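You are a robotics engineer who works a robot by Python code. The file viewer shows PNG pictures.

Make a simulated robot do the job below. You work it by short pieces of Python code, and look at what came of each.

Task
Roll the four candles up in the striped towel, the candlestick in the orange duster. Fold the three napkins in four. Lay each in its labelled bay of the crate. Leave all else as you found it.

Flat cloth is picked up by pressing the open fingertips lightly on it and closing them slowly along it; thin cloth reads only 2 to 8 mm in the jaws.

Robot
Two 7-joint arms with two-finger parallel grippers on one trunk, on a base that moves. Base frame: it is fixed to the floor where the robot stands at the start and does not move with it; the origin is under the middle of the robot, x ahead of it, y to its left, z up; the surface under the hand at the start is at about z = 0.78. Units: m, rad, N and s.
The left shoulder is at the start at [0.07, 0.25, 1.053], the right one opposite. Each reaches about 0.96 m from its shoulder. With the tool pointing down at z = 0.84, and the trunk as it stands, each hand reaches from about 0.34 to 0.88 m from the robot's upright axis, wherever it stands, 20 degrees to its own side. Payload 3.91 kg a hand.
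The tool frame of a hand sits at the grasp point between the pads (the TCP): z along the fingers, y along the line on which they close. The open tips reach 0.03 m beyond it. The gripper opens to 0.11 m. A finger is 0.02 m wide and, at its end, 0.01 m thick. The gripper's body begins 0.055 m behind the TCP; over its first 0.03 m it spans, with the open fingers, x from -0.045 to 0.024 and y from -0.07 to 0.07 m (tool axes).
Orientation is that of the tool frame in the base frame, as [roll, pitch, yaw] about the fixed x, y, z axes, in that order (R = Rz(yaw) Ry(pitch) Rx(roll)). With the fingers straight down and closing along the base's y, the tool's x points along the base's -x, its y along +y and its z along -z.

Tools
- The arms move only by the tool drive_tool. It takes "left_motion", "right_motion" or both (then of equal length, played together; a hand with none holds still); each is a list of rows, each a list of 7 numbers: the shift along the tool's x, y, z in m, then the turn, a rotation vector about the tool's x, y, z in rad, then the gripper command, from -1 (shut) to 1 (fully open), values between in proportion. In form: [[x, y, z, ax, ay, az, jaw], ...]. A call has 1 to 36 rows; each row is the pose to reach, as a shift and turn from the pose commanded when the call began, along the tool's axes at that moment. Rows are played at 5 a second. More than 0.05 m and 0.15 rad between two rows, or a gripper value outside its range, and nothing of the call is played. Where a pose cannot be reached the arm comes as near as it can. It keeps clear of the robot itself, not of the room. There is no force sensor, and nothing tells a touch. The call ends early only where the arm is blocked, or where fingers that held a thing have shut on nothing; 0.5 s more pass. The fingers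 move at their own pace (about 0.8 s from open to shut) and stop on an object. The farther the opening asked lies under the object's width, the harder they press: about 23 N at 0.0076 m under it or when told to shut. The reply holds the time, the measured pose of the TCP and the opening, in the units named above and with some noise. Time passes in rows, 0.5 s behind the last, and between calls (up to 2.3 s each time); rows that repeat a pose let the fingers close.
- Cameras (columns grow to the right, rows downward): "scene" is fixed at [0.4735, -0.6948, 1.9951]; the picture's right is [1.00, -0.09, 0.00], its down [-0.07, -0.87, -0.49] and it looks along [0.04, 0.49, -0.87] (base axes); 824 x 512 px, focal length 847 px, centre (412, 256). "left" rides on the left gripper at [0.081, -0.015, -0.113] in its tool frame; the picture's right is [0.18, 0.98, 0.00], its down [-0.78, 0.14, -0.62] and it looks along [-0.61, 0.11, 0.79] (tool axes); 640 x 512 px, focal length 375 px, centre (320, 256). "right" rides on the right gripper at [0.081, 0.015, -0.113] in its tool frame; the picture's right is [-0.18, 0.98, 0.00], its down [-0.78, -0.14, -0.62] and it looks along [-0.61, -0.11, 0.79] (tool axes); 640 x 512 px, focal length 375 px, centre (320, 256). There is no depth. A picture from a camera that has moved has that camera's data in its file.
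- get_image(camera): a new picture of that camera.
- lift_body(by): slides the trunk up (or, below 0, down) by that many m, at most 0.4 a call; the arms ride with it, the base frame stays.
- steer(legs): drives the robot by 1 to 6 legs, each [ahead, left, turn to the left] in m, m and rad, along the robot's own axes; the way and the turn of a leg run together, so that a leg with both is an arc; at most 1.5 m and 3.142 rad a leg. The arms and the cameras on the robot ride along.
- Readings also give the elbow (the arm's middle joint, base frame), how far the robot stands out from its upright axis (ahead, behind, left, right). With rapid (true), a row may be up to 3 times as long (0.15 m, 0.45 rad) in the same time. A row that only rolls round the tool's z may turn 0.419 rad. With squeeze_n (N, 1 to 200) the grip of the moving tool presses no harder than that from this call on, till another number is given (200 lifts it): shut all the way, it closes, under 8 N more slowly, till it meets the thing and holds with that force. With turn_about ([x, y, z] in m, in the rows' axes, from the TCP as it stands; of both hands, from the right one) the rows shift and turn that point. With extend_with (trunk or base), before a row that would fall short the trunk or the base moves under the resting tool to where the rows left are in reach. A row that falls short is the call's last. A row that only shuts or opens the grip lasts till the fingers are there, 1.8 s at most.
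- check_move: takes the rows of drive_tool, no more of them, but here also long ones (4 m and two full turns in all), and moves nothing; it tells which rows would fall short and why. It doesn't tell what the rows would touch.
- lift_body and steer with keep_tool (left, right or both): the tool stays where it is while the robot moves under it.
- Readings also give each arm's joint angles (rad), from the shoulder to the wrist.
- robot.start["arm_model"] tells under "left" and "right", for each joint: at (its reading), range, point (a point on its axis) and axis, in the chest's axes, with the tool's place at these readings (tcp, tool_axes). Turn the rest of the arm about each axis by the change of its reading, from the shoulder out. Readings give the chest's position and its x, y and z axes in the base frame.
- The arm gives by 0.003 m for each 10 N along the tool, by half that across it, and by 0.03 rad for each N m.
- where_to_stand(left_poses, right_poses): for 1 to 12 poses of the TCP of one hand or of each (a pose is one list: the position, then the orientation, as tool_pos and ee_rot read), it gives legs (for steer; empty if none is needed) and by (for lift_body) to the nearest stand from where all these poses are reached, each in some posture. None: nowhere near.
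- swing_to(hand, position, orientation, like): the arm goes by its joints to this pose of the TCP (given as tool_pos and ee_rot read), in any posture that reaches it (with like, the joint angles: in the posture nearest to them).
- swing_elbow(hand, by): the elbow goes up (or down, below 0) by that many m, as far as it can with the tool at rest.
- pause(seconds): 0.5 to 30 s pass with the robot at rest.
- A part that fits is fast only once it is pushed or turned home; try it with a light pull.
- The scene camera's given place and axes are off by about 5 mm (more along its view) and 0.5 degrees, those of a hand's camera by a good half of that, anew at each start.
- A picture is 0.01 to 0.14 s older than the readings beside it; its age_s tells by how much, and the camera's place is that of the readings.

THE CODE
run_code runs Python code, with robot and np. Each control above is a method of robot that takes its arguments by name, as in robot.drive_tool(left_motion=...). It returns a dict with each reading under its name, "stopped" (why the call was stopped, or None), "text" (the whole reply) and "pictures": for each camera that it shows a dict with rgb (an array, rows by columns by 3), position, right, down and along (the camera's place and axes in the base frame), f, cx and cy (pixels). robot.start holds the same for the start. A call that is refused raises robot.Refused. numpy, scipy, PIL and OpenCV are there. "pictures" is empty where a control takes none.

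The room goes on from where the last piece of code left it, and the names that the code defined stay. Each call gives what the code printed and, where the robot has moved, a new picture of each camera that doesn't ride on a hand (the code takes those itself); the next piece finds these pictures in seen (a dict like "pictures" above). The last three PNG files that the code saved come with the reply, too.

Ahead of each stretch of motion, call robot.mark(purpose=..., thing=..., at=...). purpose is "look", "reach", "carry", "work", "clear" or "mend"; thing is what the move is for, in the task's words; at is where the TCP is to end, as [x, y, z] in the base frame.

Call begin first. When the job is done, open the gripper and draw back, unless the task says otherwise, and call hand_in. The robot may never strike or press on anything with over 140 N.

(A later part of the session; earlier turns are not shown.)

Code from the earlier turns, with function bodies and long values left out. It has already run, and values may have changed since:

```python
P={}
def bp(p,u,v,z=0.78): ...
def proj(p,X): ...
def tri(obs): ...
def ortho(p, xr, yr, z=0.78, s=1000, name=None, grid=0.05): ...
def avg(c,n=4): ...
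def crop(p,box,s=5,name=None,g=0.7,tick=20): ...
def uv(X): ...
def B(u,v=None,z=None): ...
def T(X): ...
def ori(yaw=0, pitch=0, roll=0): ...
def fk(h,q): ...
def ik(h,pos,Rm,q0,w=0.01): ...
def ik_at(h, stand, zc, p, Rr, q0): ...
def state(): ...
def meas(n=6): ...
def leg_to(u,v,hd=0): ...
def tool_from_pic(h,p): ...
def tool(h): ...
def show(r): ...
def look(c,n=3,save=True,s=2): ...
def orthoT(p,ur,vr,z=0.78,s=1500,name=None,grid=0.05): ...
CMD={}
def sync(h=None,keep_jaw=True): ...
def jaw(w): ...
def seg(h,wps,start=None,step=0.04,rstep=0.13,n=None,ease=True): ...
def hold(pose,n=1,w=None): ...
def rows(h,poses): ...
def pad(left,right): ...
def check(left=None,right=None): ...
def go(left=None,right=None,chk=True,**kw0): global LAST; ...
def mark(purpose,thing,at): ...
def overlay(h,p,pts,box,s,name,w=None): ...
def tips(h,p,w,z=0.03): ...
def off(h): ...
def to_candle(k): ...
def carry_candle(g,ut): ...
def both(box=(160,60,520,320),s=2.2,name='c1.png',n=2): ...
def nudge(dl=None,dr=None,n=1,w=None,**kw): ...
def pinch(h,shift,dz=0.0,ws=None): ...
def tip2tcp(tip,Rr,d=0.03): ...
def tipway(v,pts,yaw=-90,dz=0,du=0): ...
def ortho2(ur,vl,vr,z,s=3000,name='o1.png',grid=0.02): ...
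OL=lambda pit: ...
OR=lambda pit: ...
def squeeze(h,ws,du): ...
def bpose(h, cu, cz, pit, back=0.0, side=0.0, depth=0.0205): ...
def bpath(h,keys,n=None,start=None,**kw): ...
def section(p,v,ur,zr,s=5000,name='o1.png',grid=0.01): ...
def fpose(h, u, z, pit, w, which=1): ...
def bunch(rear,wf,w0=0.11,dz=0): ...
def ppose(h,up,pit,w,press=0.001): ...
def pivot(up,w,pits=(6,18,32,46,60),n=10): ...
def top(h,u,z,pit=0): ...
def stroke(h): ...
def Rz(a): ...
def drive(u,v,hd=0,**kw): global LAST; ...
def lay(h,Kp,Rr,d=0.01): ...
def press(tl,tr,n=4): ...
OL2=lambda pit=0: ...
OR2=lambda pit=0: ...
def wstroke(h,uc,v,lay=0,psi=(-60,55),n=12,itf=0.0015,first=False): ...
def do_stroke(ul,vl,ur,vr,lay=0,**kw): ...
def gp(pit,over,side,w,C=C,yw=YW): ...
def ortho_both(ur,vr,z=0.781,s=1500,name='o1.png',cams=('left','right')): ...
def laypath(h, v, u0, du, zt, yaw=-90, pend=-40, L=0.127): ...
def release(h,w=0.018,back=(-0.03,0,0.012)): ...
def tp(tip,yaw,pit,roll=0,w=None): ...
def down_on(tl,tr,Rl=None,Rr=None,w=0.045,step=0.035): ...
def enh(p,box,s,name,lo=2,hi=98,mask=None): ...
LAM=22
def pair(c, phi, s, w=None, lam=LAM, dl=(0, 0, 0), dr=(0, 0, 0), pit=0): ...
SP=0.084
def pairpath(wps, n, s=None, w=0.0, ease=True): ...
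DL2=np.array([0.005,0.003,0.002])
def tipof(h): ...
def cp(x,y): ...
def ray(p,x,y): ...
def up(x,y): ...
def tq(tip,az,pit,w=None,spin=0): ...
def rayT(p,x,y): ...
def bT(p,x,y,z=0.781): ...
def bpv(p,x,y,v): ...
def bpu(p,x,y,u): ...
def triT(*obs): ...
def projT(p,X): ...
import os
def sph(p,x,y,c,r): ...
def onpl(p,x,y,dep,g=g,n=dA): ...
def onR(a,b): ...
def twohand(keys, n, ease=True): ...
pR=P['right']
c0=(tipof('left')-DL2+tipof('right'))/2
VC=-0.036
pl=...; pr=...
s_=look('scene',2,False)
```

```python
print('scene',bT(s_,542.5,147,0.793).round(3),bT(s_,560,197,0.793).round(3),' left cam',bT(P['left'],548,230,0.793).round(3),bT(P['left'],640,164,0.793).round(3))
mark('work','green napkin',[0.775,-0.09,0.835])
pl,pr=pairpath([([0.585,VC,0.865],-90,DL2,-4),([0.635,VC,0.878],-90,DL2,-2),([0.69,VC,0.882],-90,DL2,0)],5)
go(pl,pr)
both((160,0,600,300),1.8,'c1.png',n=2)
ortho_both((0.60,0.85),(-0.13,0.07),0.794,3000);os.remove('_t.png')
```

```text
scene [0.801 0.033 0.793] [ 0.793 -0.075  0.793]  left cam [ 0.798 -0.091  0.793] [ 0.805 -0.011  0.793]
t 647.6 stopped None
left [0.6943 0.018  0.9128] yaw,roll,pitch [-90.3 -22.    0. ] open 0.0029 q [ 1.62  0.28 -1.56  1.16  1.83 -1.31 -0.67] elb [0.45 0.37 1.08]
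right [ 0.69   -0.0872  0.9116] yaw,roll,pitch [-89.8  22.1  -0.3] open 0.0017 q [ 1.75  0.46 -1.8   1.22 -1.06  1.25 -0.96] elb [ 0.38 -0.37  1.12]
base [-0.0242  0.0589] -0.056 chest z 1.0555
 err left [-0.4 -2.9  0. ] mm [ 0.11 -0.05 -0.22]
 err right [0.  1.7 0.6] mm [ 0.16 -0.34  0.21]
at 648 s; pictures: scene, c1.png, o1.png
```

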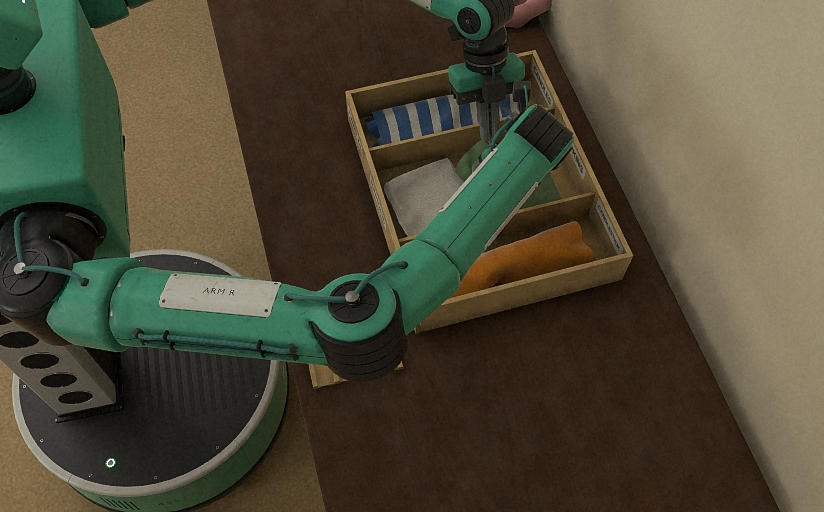

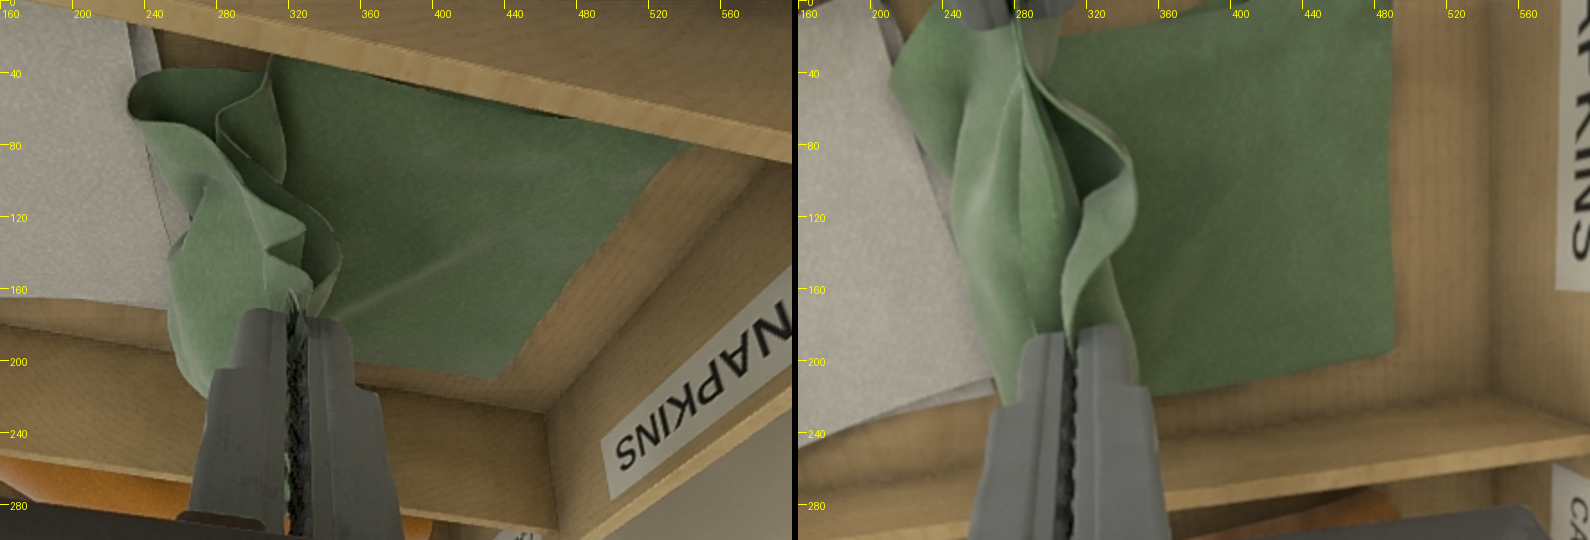

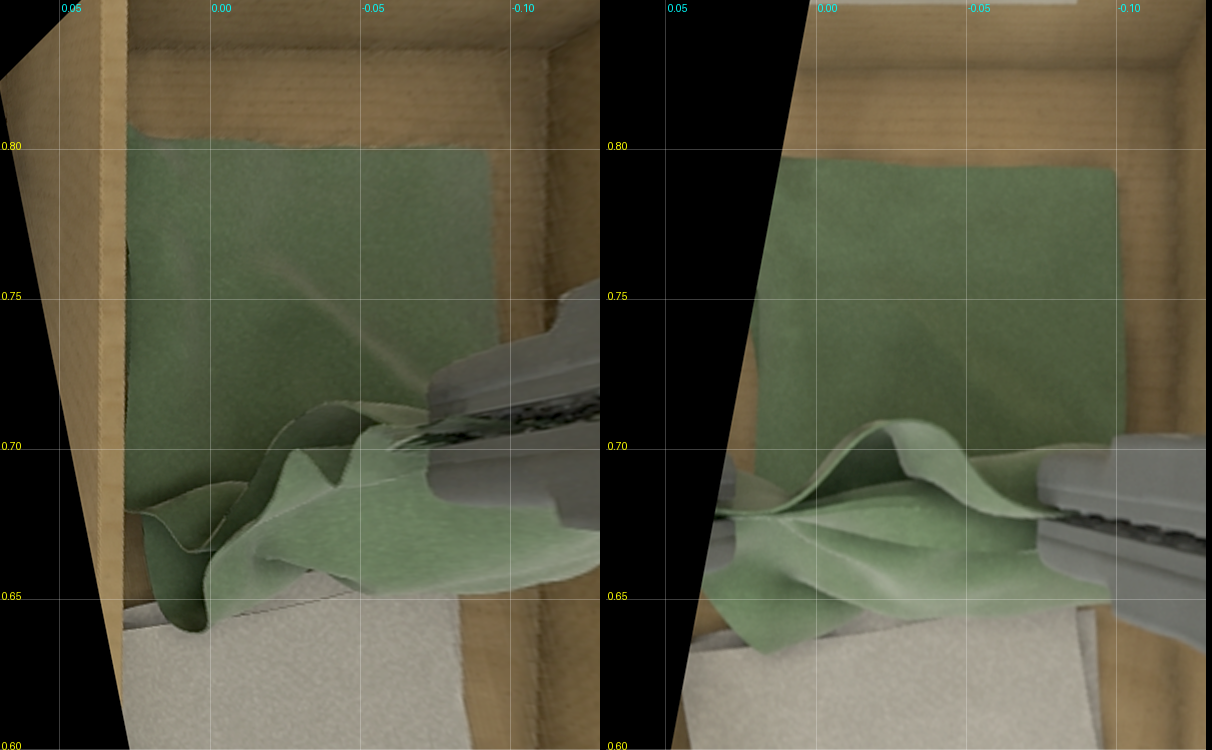

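```python
pl,pr=pairpath([([0.69,VC,0.882],-90,DL2,0),([0.735,VC,0.860],-90,DL2,0),([0.766,VC,0.828],-90,DL2,0),([0.779,VC,0.806],-90,DL2,0)],7)
print(check(pl,pr))
go(pl,pr)
both((100,0,480,300),2.1,'c1.png',n=2)
```

```text
every row is in reach
t 650.4 stopped None
left [0.7839 0.0192 0.8366] yaw,roll,pitch [-90.2 -22.   -0. ] open 0.0029 q [ 1.5   0.03 -1.51  0.56  1.81 -1.33 -1.04] elb [0.46 0.28 1.03]
right [ 0.7805 -0.0877  0.8348] yaw,roll,pitch [-89.8  21.9   0.2] open 0.0017 q [ 1.57  0.19 -1.76  0.62 -1.05  1.34 -1.27] elb [ 0.42 -0.27  1.05]
base [-0.0242  0.0589] -0.056 chest z 1.0553
 err left [ 0.  -1.8  0.5] mm [ 0.05 -0.13 -0.21]
 err right [0.8 1.2 0.4] mm [-0.04  0.23  0.22]
at 650 s; pictures: scene, c1.png
```

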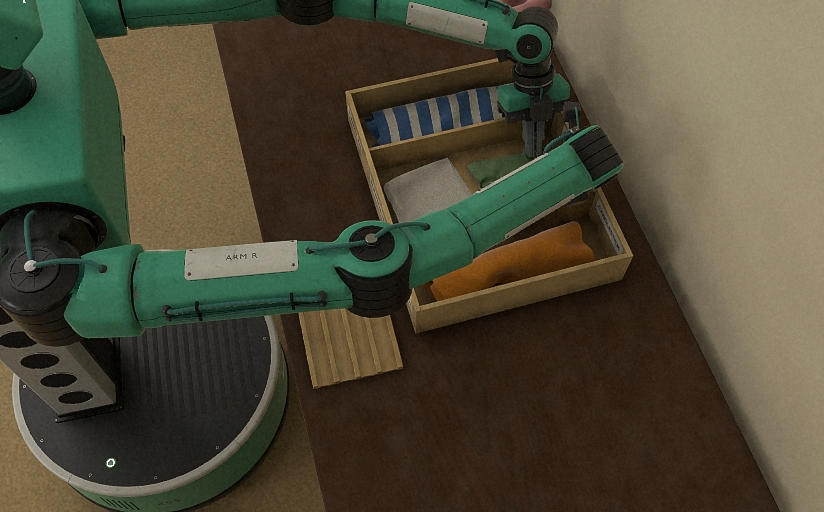

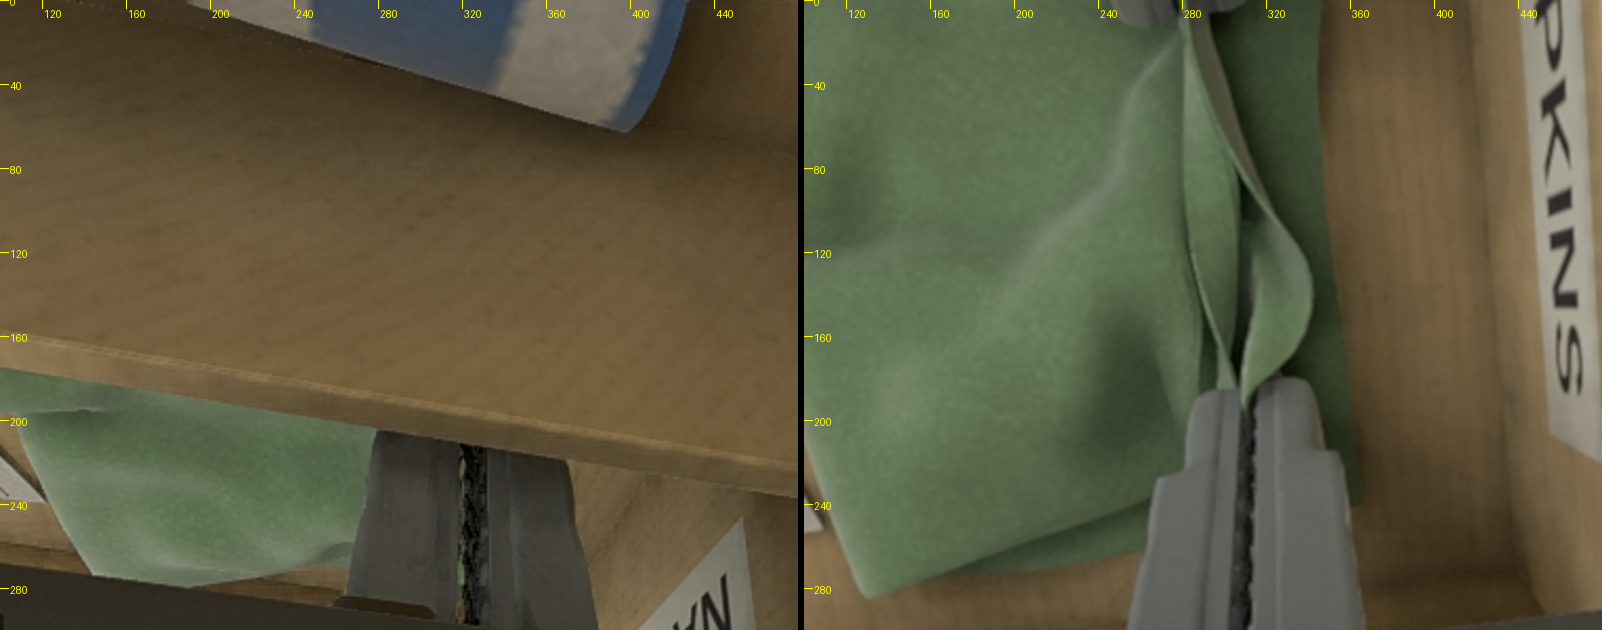

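```python
mark('clear','green napkin',[0.66,-0.14,0.99])
def pr_(c,w,s=SP,lam=LAM): return pair(c,-90,s,w,lam=lam,dl=DL2)
rows_=[pr_([0.780,VC,0.806],0.010),pr_([0.782,VC,0.807],0.015),pr_([0.784,VC,0.810],0.015),pr_([0.789,VC,0.817],0.015),pr_([0.789,VC,0.832],0.015),pr_([0.783,VC,0.86],0.015),pr_([0.765,VC,0.895],0.015,0.09),pr_([0.74,VC,0.925],0.015,0.11,20),pr_([0.715,VC,0.945],0.02,0.14,16),pr_([0.695,VC,0.955],0.025,0.175,11),pr_([0.685,VC,0.96],0.03,0.20,7)]
pl=[r[0] for r in rows_];pr=[r[1] for r in rows_]
print(check(pl,pr))
go(pl,pr)
both((160,0,600,300),1.8,'c1.png',n=3)
ortho_both((0.48,0.85),(-0.14,0.08),0.798,2600);os.remove('_t.png')
```

```text
every row is in reach
t 653.6 stopped None
left [0.6893 0.068  0.9928] yaw,roll,pitch [-89.9  -7.1  -0.1] open 0.0302 q [ 1.79  0.27 -1.6   1.13  1.82 -1.58 -0.64] elb [0.44 0.37 1.14]
right [ 0.6852 -0.1386  0.9916] yaw,roll,pitch [-90.1   7.    0.2] open 0.0296 q [ 1.92  0.44 -1.86  1.18 -1.13  1.49 -0.93] elb [ 0.37 -0.37  1.18]
base [-0.0242  0.0589] -0.056 chest z 1.0556
 err left [-0.8 -3.3  0.8] mm [-0.03 -0.13  0.11]
 err right [-0.4  0.9  1.2] mm [0.08 0.19 0.  ]
at 654 s; pictures: scene, c1.png, o1.png
```

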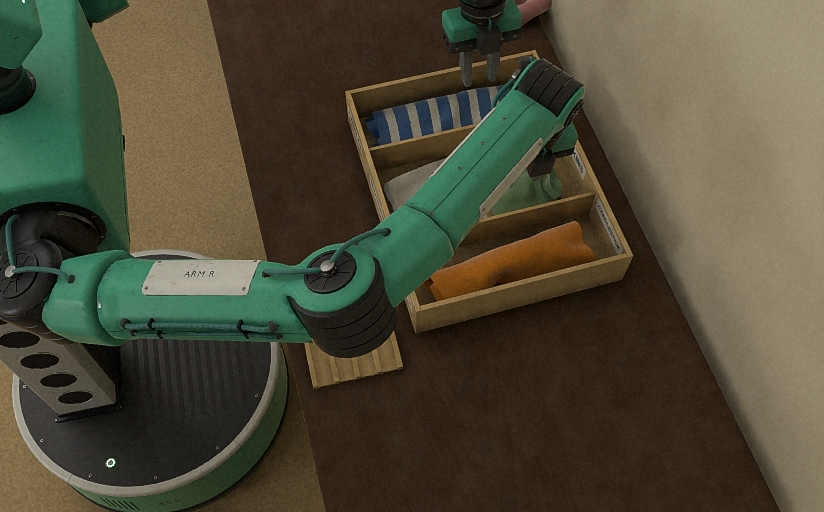

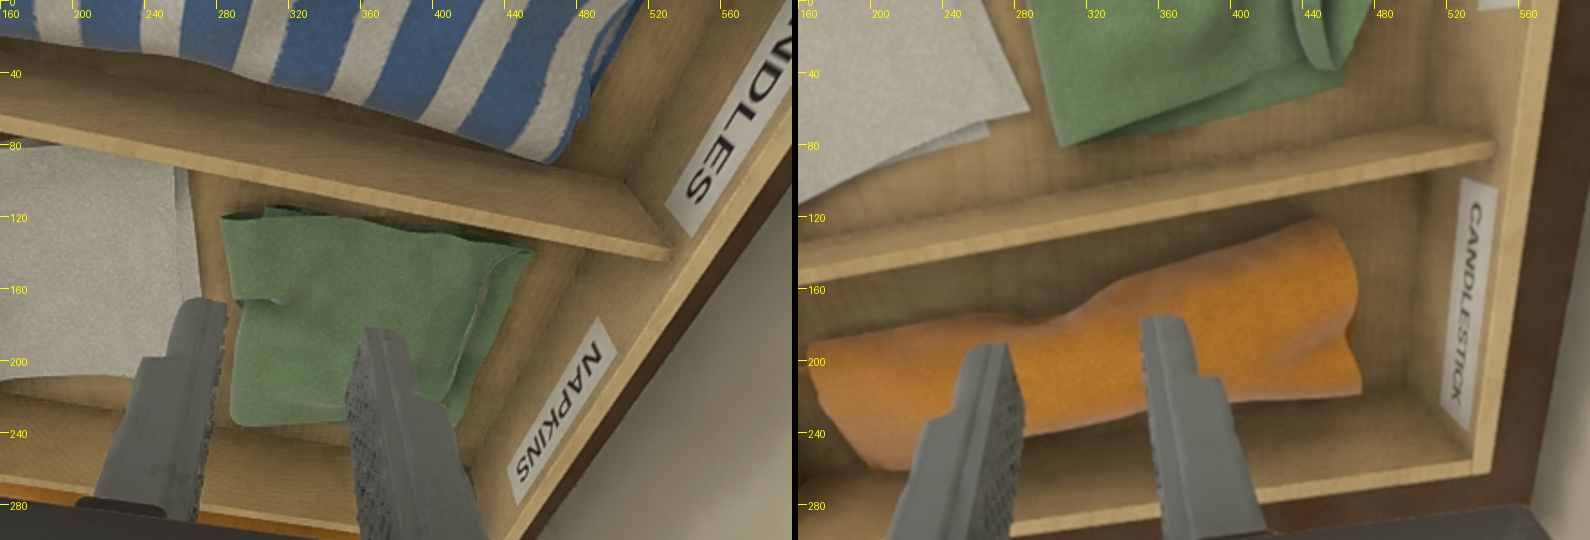

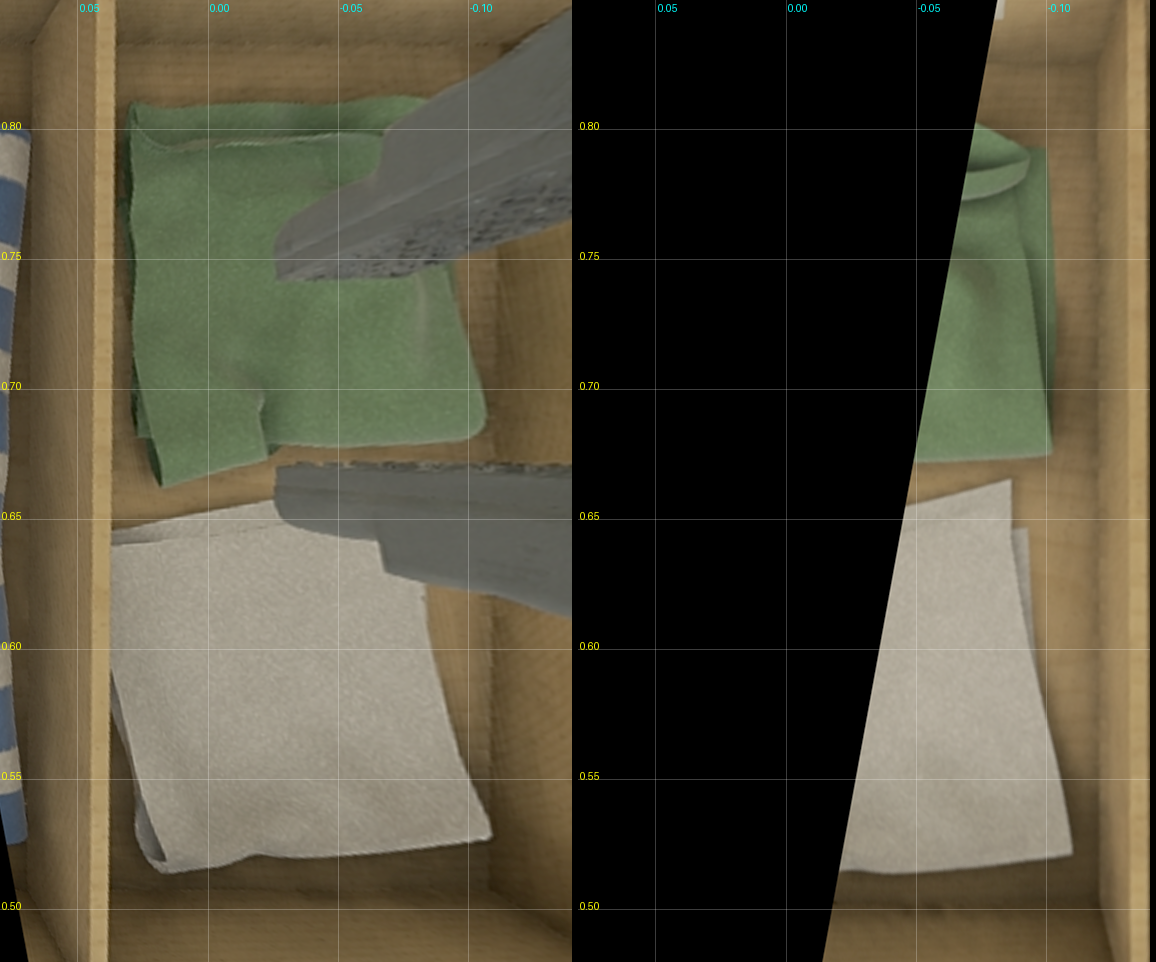

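```python
mark('reach','pink napkin',[0.69,0.44,0.99])
drive(-0.028,0.40,0.0)
CMD['left'][2]=0.03;CMD['right'][2]=0.03
p=look('left',4,True,2)
orthoT(p,(0.74,0.95),(0.28,0.56),0.785,4000,'o1.png',grid=0.02)
crop(look('scene',3,False),(350,130,600,250),5,'s.png',g=0.8)
```

```text
t 656.2 stopped None
left [0.6818 0.4487 0.9926] yaw,roll,pitch [-86.3  -6.9  -0.5] open 0.0302 q [ 1.79  0.27 -1.6   1.13  1.82 -1.58 -0.64] elb [0.42 0.74 1.14]
right [0.6903 0.242  0.9909] yaw,roll,pitch [-86.6   7.    0.6] open 0.0296 q [ 1.92  0.44 -1.86  1.19 -1.13  1.49 -0.93] elb [ 0.39 -0.01  1.18]
base [-0.0287  0.397 ] 0.006 chest z 1.0558
[0.78, 0.29, 0.41, 0.48]
at 656 s; pictures: scene, left.png, o1.png, s.png
```

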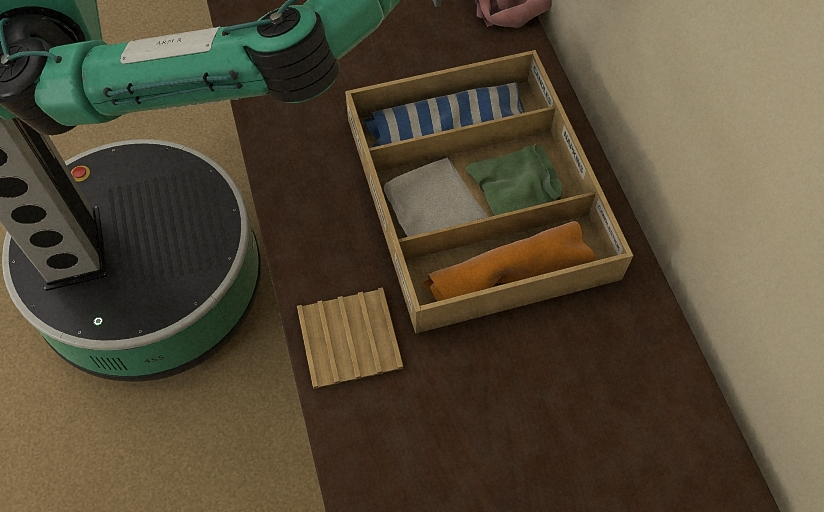

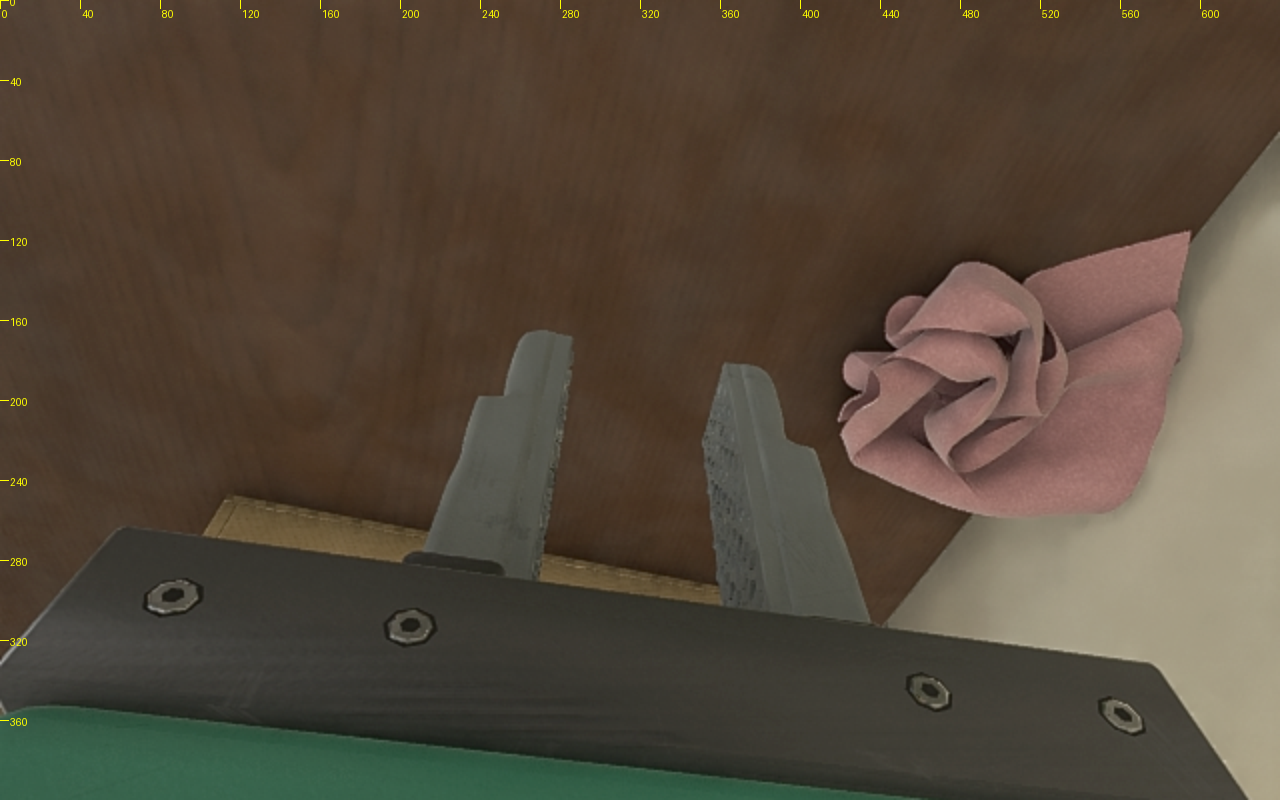

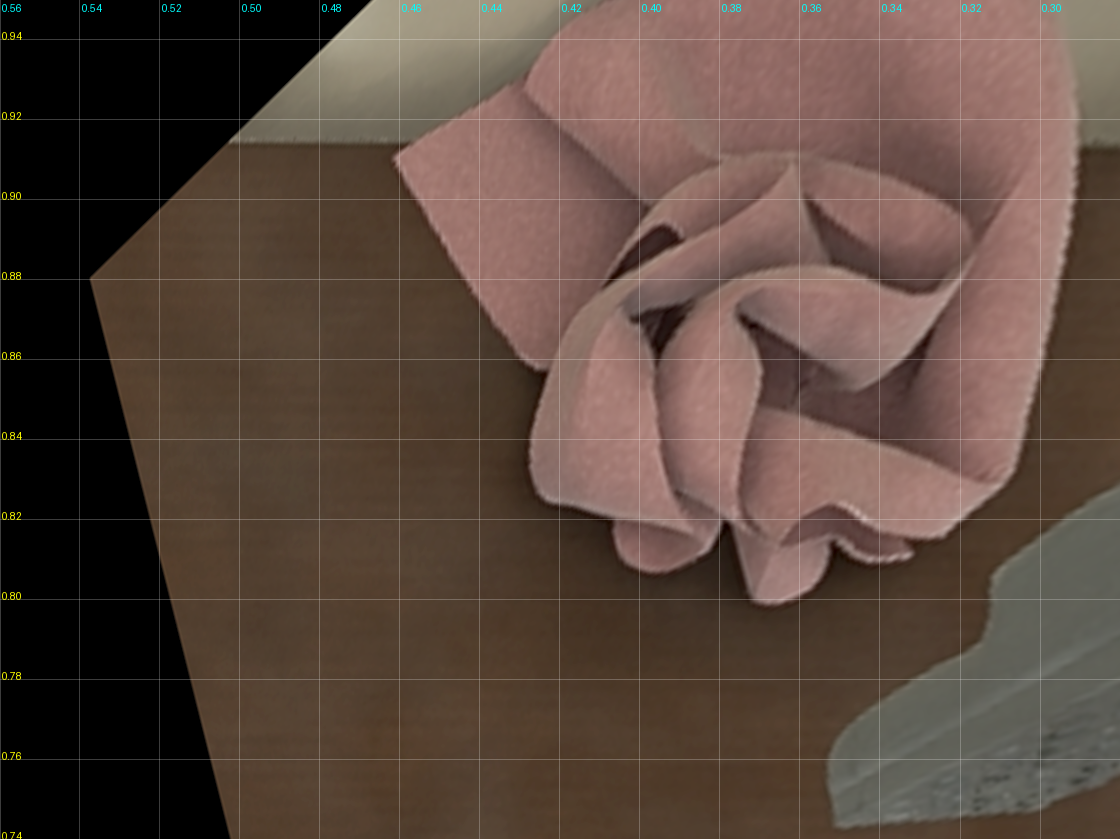

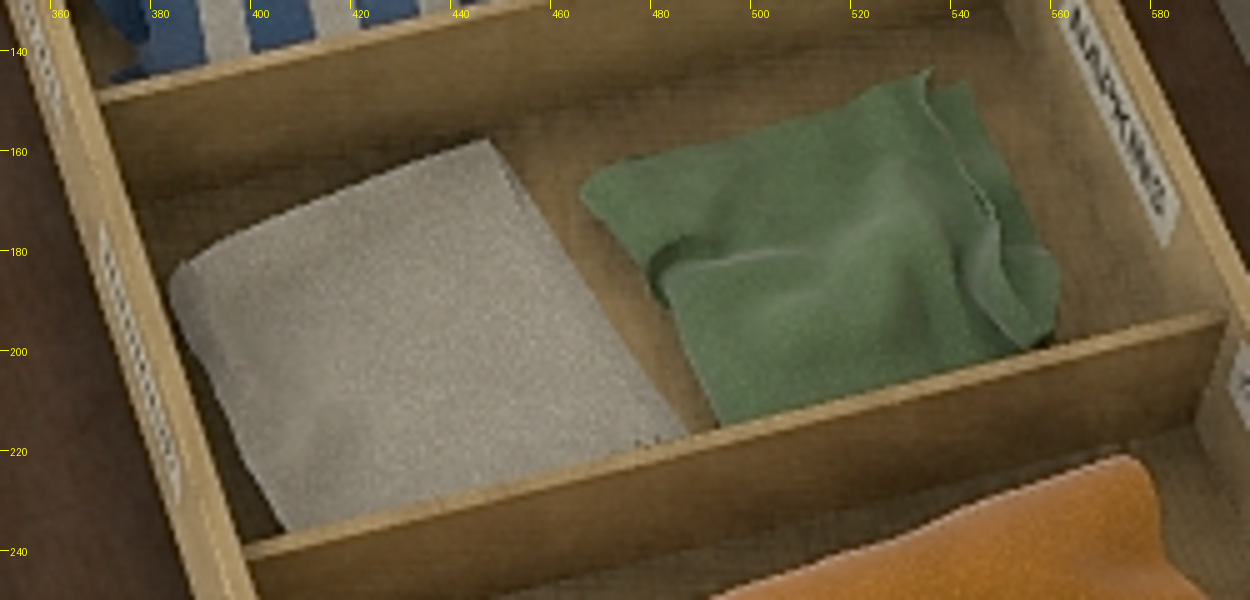

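```python
pA=P['left']
mark('reach','pink napkin',[0.87,0.45,0.82])
pl=seg('left',[tq([0.80,0.485,0.875],-5,-28,0.03)],step=0.03,rstep=0.14)
pr=seg('right',[([0.60,0.25,0.97],ori(-100,-5),0.03)],n=len(pl))
print(len(pl),check(pl,pr))
go(pl,pr)
p=look('left',4,True,2)
```

```text
12 every row is in reach
t 659.6 stopped None
left [0.7861 0.4863 0.9015] yaw,roll,pitch [ -4.5  -2.3 -28.1] open 0.0302 q [ 1.7   0.3  -1.76  1.14  1.39 -1.12  0.82] elb [0.42 0.75 1.1 ]
right [0.6007 0.2504 0.9708] yaw,roll,pitch [-100.2    0.2   -5.1] open 0.0296 q [ 2.03  0.56 -1.94  1.63 -1.27  1.39 -0.39] elb [ 0.36 -0.05  1.2 ]
base [-0.0287  0.397 ] 0.006 chest z 1.0557
 err left [0.  0.1 0.2] mm [ 0.19 -0.16 -0.12]
 err right [-0.  -0.1  0.3] mm [ 0.29 -0.04 -0.12]
at 660 s; pictures: scene, left.png
```

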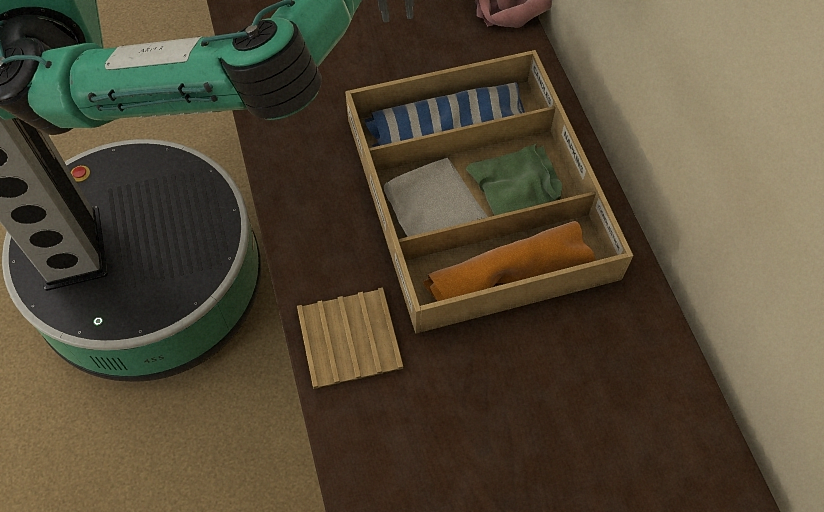

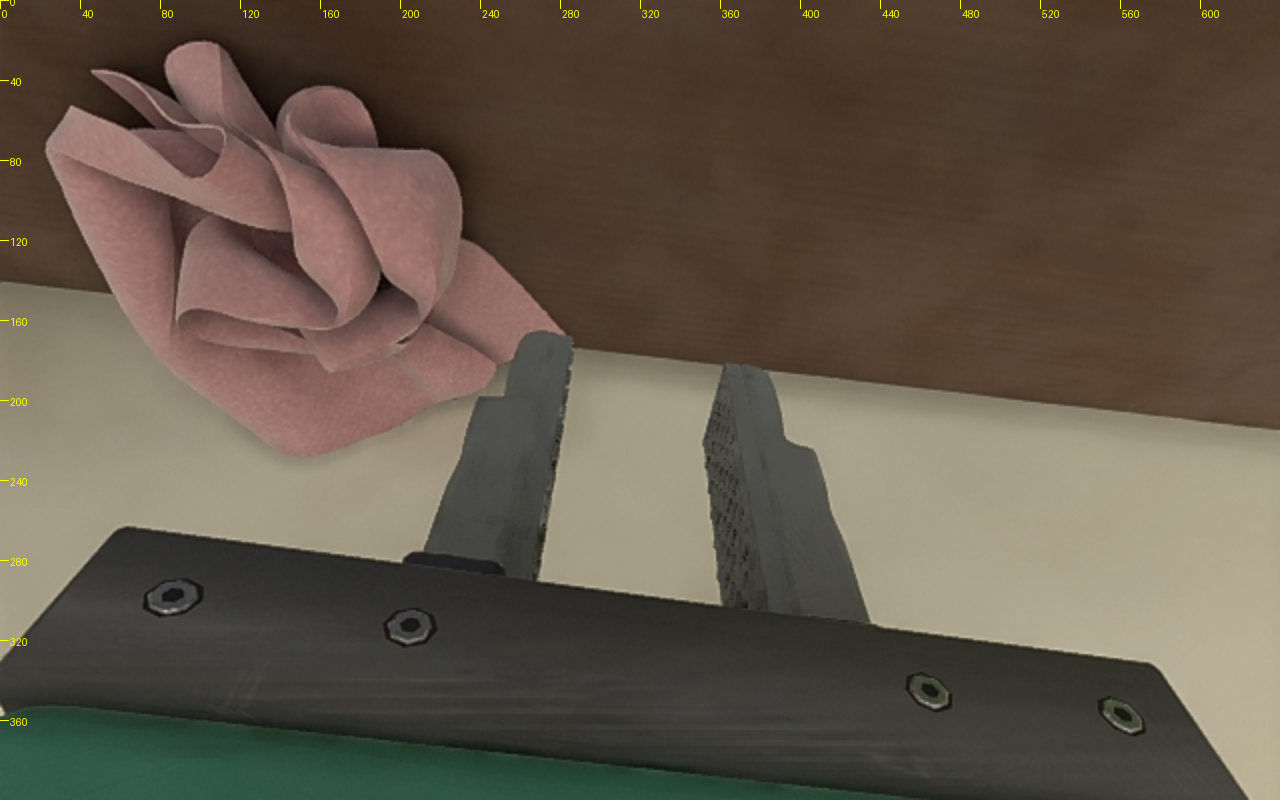

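```python
pB=look('left',6,False)
crop(pB,(10,10,200,140),6.5,'a.png',g=0.7,tick=10)
crop(pA,(405,120,545,265),6.5,'b.png',g=0.7,tick=10)
for nm,a,b in [('wall corner',(595,115),(286,170)),('edge end',(512,139),(234,119)),('c2',(419,210),(46,35)),('c3',(420,217),(36,53)),('k',(426,233),(23,75)),('wall fold',(586,154),(247,184)),('top',(506,208),(152,165))]:
    X,e=triT((pA,*a),(pB,*b));print(nm,X.round(3),round(e[0],4))
```

```text
wall corner [0.926 0.456 0.766] 0.0009
edge end [0.863 0.422 0.775] 0.0005
c2 [0.816 0.323 0.773] 0.0022
c3 [0.81  0.329 0.795] 0.0023
k [0.824 0.313 0.797] 0.0016
wall fold [0.937 0.425 0.777] 0.002
top [0.874 0.372 0.812] 0.0014
at 660 s; pictures: a.png, b.png
```

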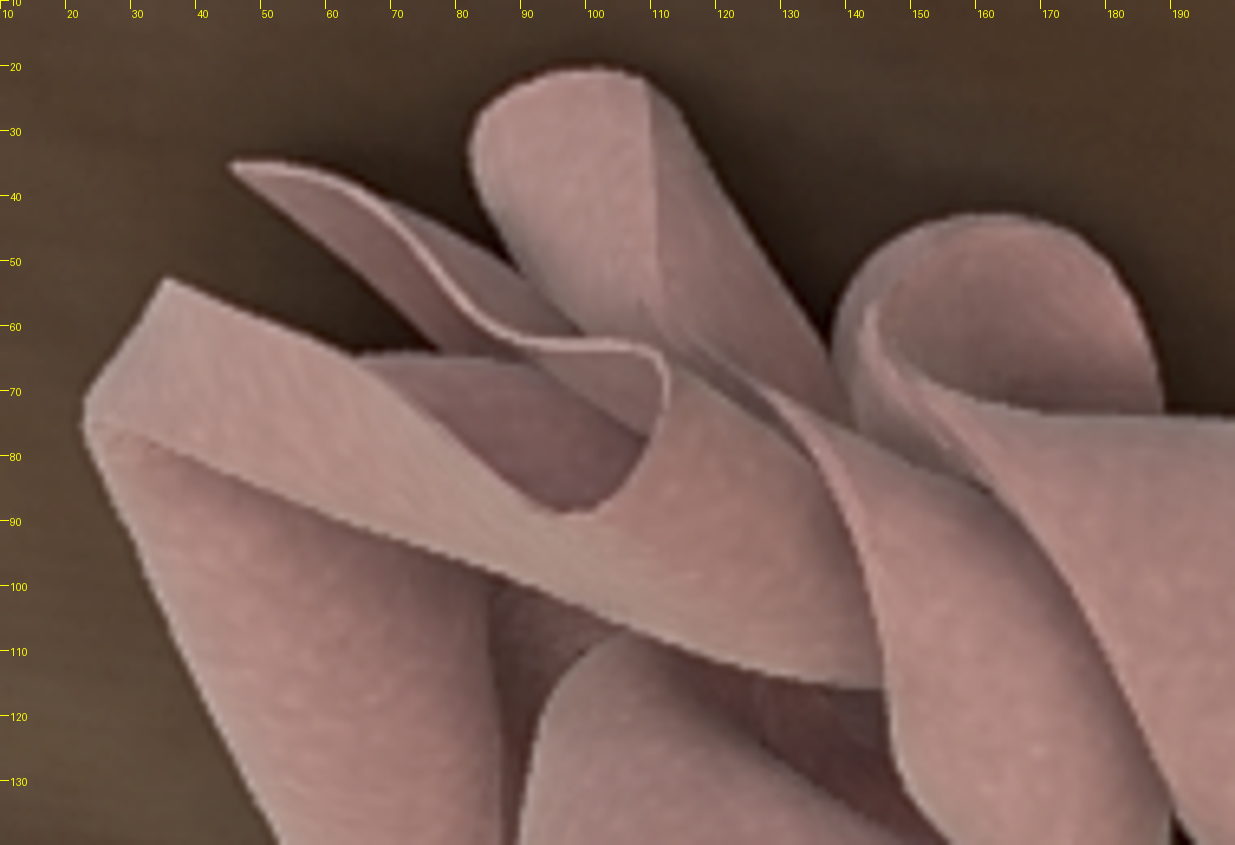

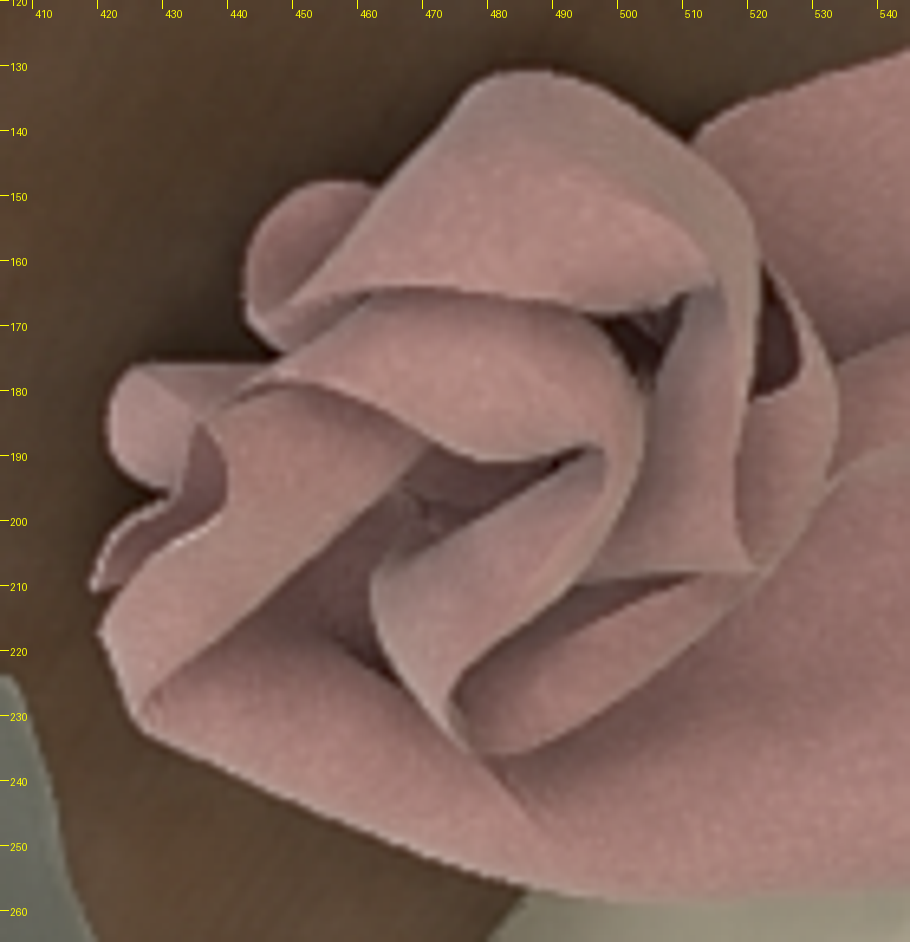

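```python
Rl_=ori(0,-30,-0.6)
tl=np.array([0.892,0.440,0.7875])
pl=seg('left',[(tip2tcp([0.868,0.452,0.838],Rl_),Rl_,0.026),(tip2tcp(tl+[-0.004,0,0.022],Rl_),Rl_,0.026)],step=0.025)
print(check(pl))
go(pl)
p=look('left',4,False)
crop(p,(160,80,480,300),3.6,'a.png',g=0.7)
orthoT(p,(0.83,0.93),(0.39,0.49),0.783,8000,'o1.png',grid=0.01)
```

```text
every row is in reach
t 661.4 stopped None
left [0.8748 0.4396 0.8355] yaw,roll,pitch [  0.1  -0.7 -30. ] open 0.027 q [ 1.53 -0.12 -1.73  0.34  1.45 -1.    0.52] elb [0.43 0.58 1.04]
right [0.6013 0.25   0.97  ] yaw,roll,pitch [-100.2    0.2   -5.1] open 0.0296 q [ 2.04  0.55 -1.96  1.63 -1.25  1.37 -0.4 ] elb [ 0.36 -0.05  1.21]
base [-0.0287  0.397 ] 0.006 chest z 1.0554
 err left [ 1.7 -0.8  0.1] mm [ 0.09 -0.04  0.01]
 err right [ 0.8 -0.5 -0.6] mm [ 0.31 -0.05 -0.1 ]
at 661 s; pictures: scene, a.png, o1.png
```

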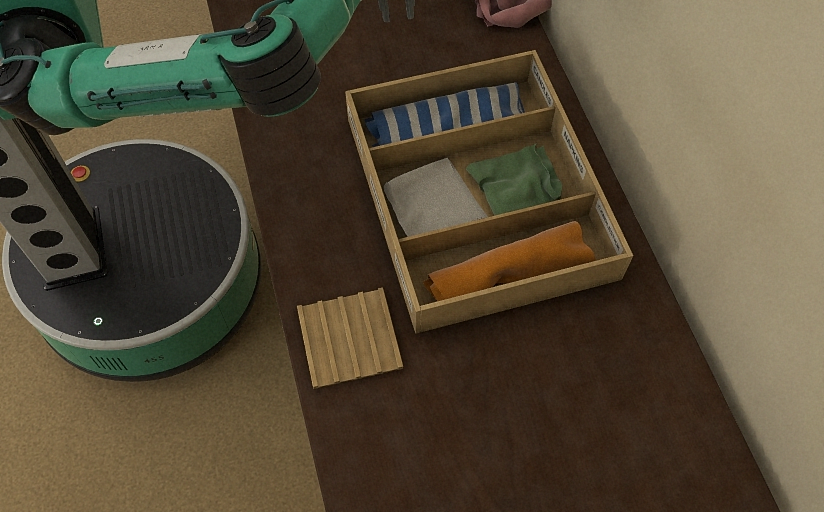

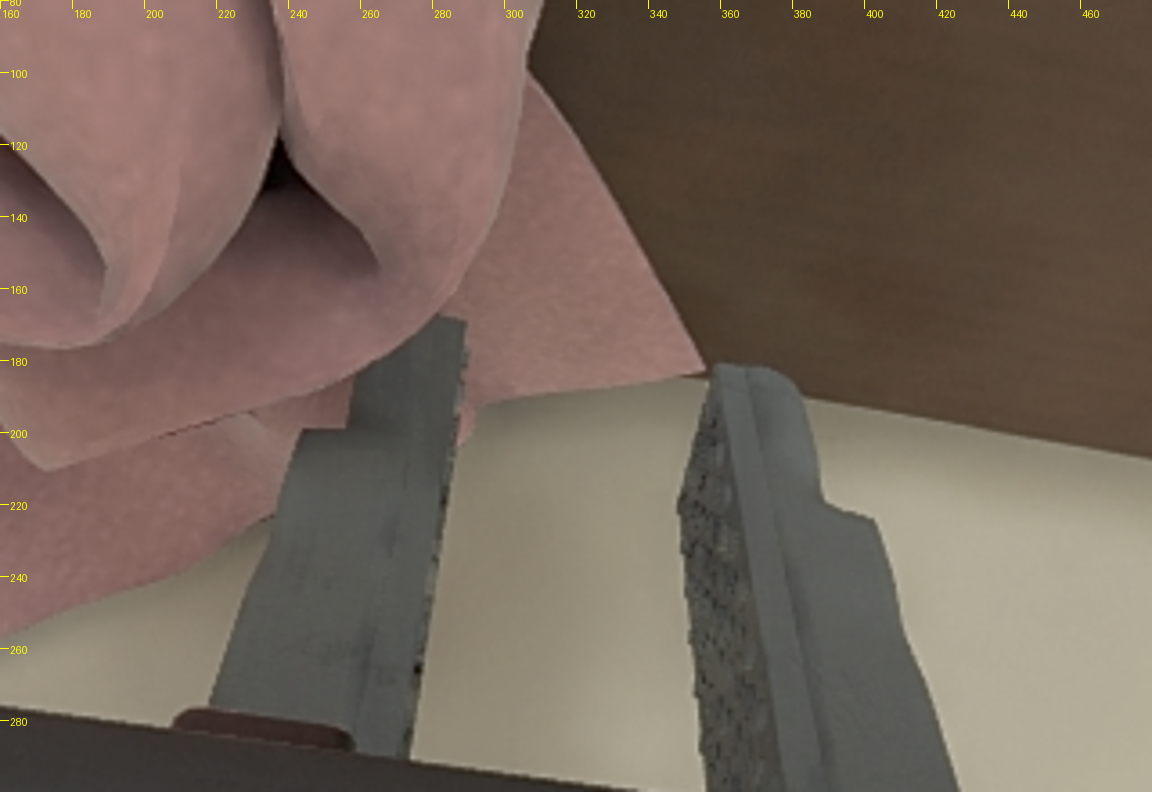

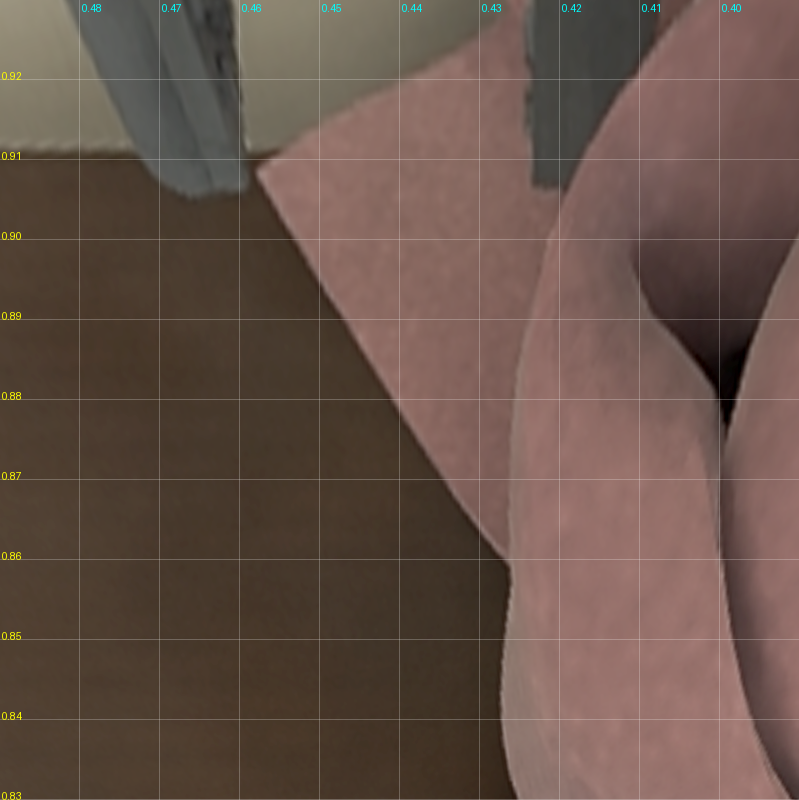

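```python
tl=np.array([0.891,0.439,0.7855])
pl=seg('left',[(tip2tcp(tl,Rl_),Rl_,0.026)],n=4,ease=False)
print(check(pl))
go(pl)
e=np.mean([off('left')[2] for i in range(2)]);print('e',e)
crop(look('left',2,False),(200,100,440,260),3.6,'a.png',g=0.7)
```

```text
every row is in reach
t 662.7 stopped None
left [0.8779 0.4386 0.8179] yaw,roll,pitch [  0.2  -0.8 -30.6] open 0.027 q [ 1.48 -0.26 -1.62  0.03  1.44 -0.96  0.34] elb [0.42 0.53 1.02]
right [0.6007 0.2497 0.9703] yaw,roll,pitch [-100.2    0.2   -5.1] open 0.0296 q [ 2.04  0.55 -1.96  1.63 -1.25  1.37 -0.4 ] elb [ 0.36 -0.04  1.21]
base [-0.0287  0.397 ] 0.006 chest z 1.0552
 err left [ 1.7 -0.6  6.4] mm [-0.14 -0.56  0.06]
 err right [ 0.1 -0.6 -0.3] mm [ 0.32 -0.08 -0.11]
e 0.006387054236299261
at 663 s; pictures: scene, a.png
```

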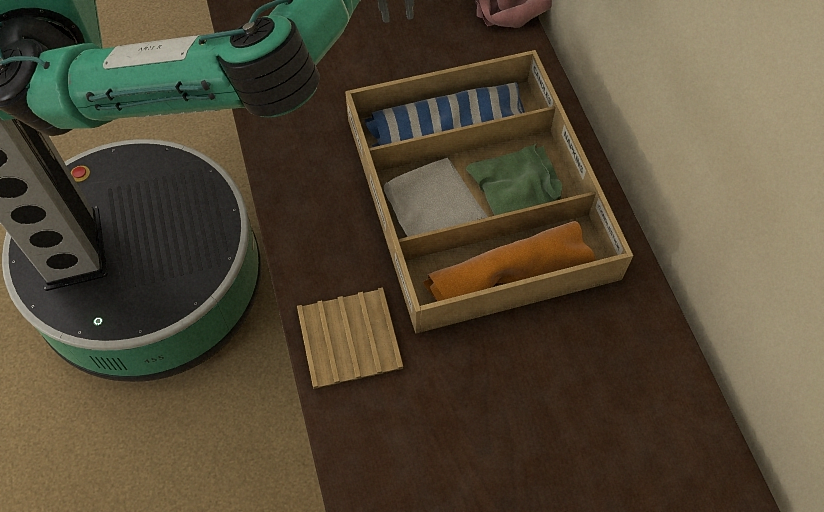

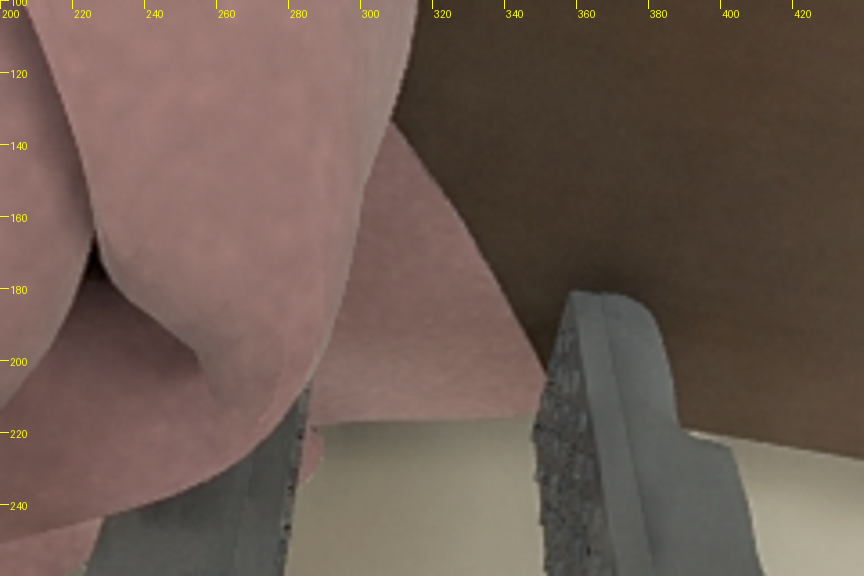

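```python
pl=pinch('left',[-0.004,-0.010,0],dz=e-0.003,ws=[0.021,0.016,0.012,0,0,0])
print(check(pl))
go(pl)
crop(look('left',2,False),(200,100,440,260),3.6,'a.png',g=0.7)
```

```text
every row is in reach
t 664.3 stopped None
left [0.8751 0.4293 0.8181] yaw,roll,pitch [  0.1  -0.5 -30.2] open 0.0017 q [ 1.49 -0.23 -1.86  0.12  1.63 -0.96  0.42] elb [0.42 0.54 1.02]
right [0.6013 0.2495 0.9706] yaw,roll,pitch [-100.2   -0.1   -5. ] open 0.0296 q [ 2.04  0.55 -1.96  1.62 -1.26  1.38 -0.4 ] elb [ 0.36 -0.04  1.21]
base [-0.0287  0.397 ] 0.006 chest z 1.0553
 err left [ 2.5 -1.5  3.4] mm [ 0.15 -0.2   0.23]
 err right [ 0.6 -1.1 -0. ] mm [-0.03  0.05 -0.15]
at 664 s; pictures: scene, a.png
```

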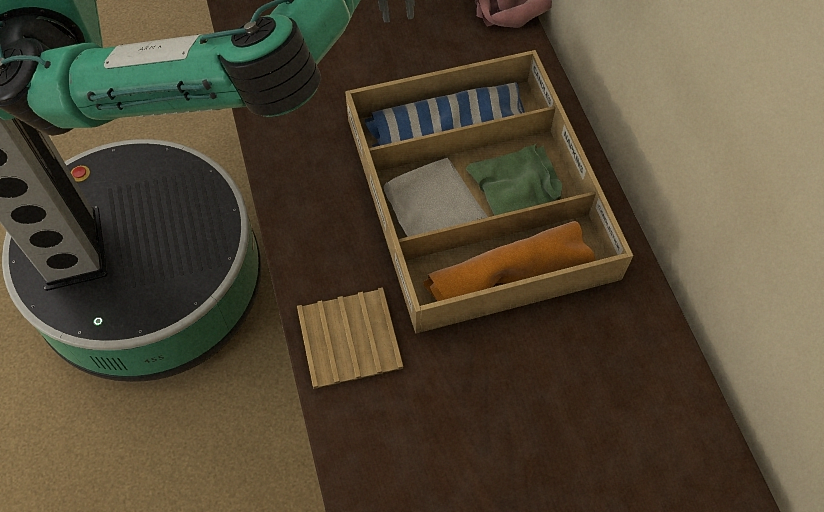

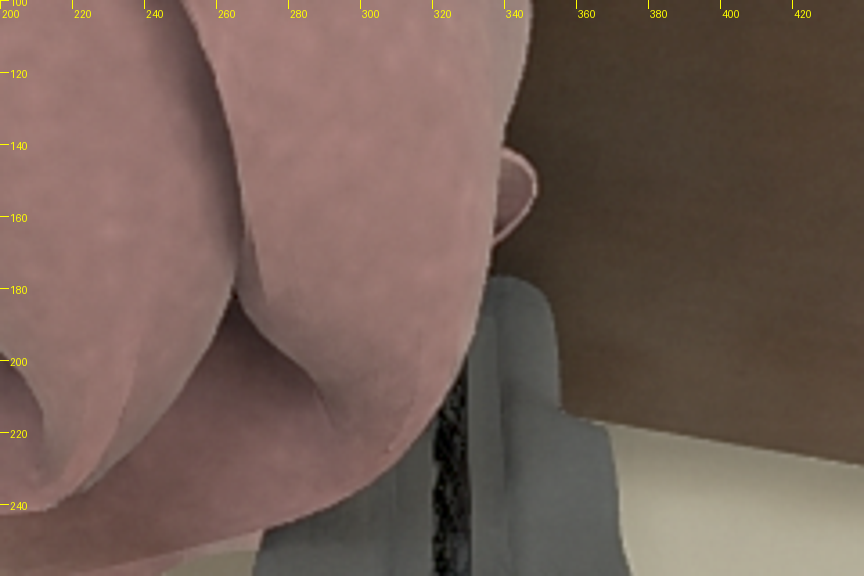

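```python
mark('work','pink napkin',[0.655,0.60,1.21])
Rq=Rz(45)*ori(-180,-66)
pl=seg('left',[tp([0.872,0.455,0.83],-5,-30,0,0),tp([0.80,0.53,0.95],-30,-26,0,0),tp([0.72,0.585,1.10],-65,-20,0,0),tp([0.665,0.60,1.18],-90,-15,0,0)],step=0.028)
N=len(pl)
pr=seg('right',[(tip2tcp([0.535,0.47,0.985],Rq),Rq,0.03)],n=N)
print(N,check(pl,pr))
go(pl,pr)
```

```text
19 every row is in reach
t 669.2 stopped None
left [0.6569 0.6011 1.2089] yaw,roll,pitch [-90.1  -0.3 -14.9] open 0.0017 q [ 2.19  0.49 -1.71  1.19  1.86 -1.71 -0.88] elb [0.33 0.82 1.26]
right [0.5168 0.4512 0.9968] yaw,roll,pitch [-157.8   40.1  -57.5] open 0.0296 q [ 1.75  0.54 -1.7   2.18 -2.57  0.87  1.35] elb [ 0.39 -0.04  1.12]
base [-0.0287  0.397 ] 0.006 chest z 1.0551
 err left [-0.6  0.3 -0.2] mm [-0.22  0.09 -0.19]
 err right [ 0.3  0.7 -0.9] mm [-0.05  0.2  -0.01]
at 670 s; pictures: scene
```

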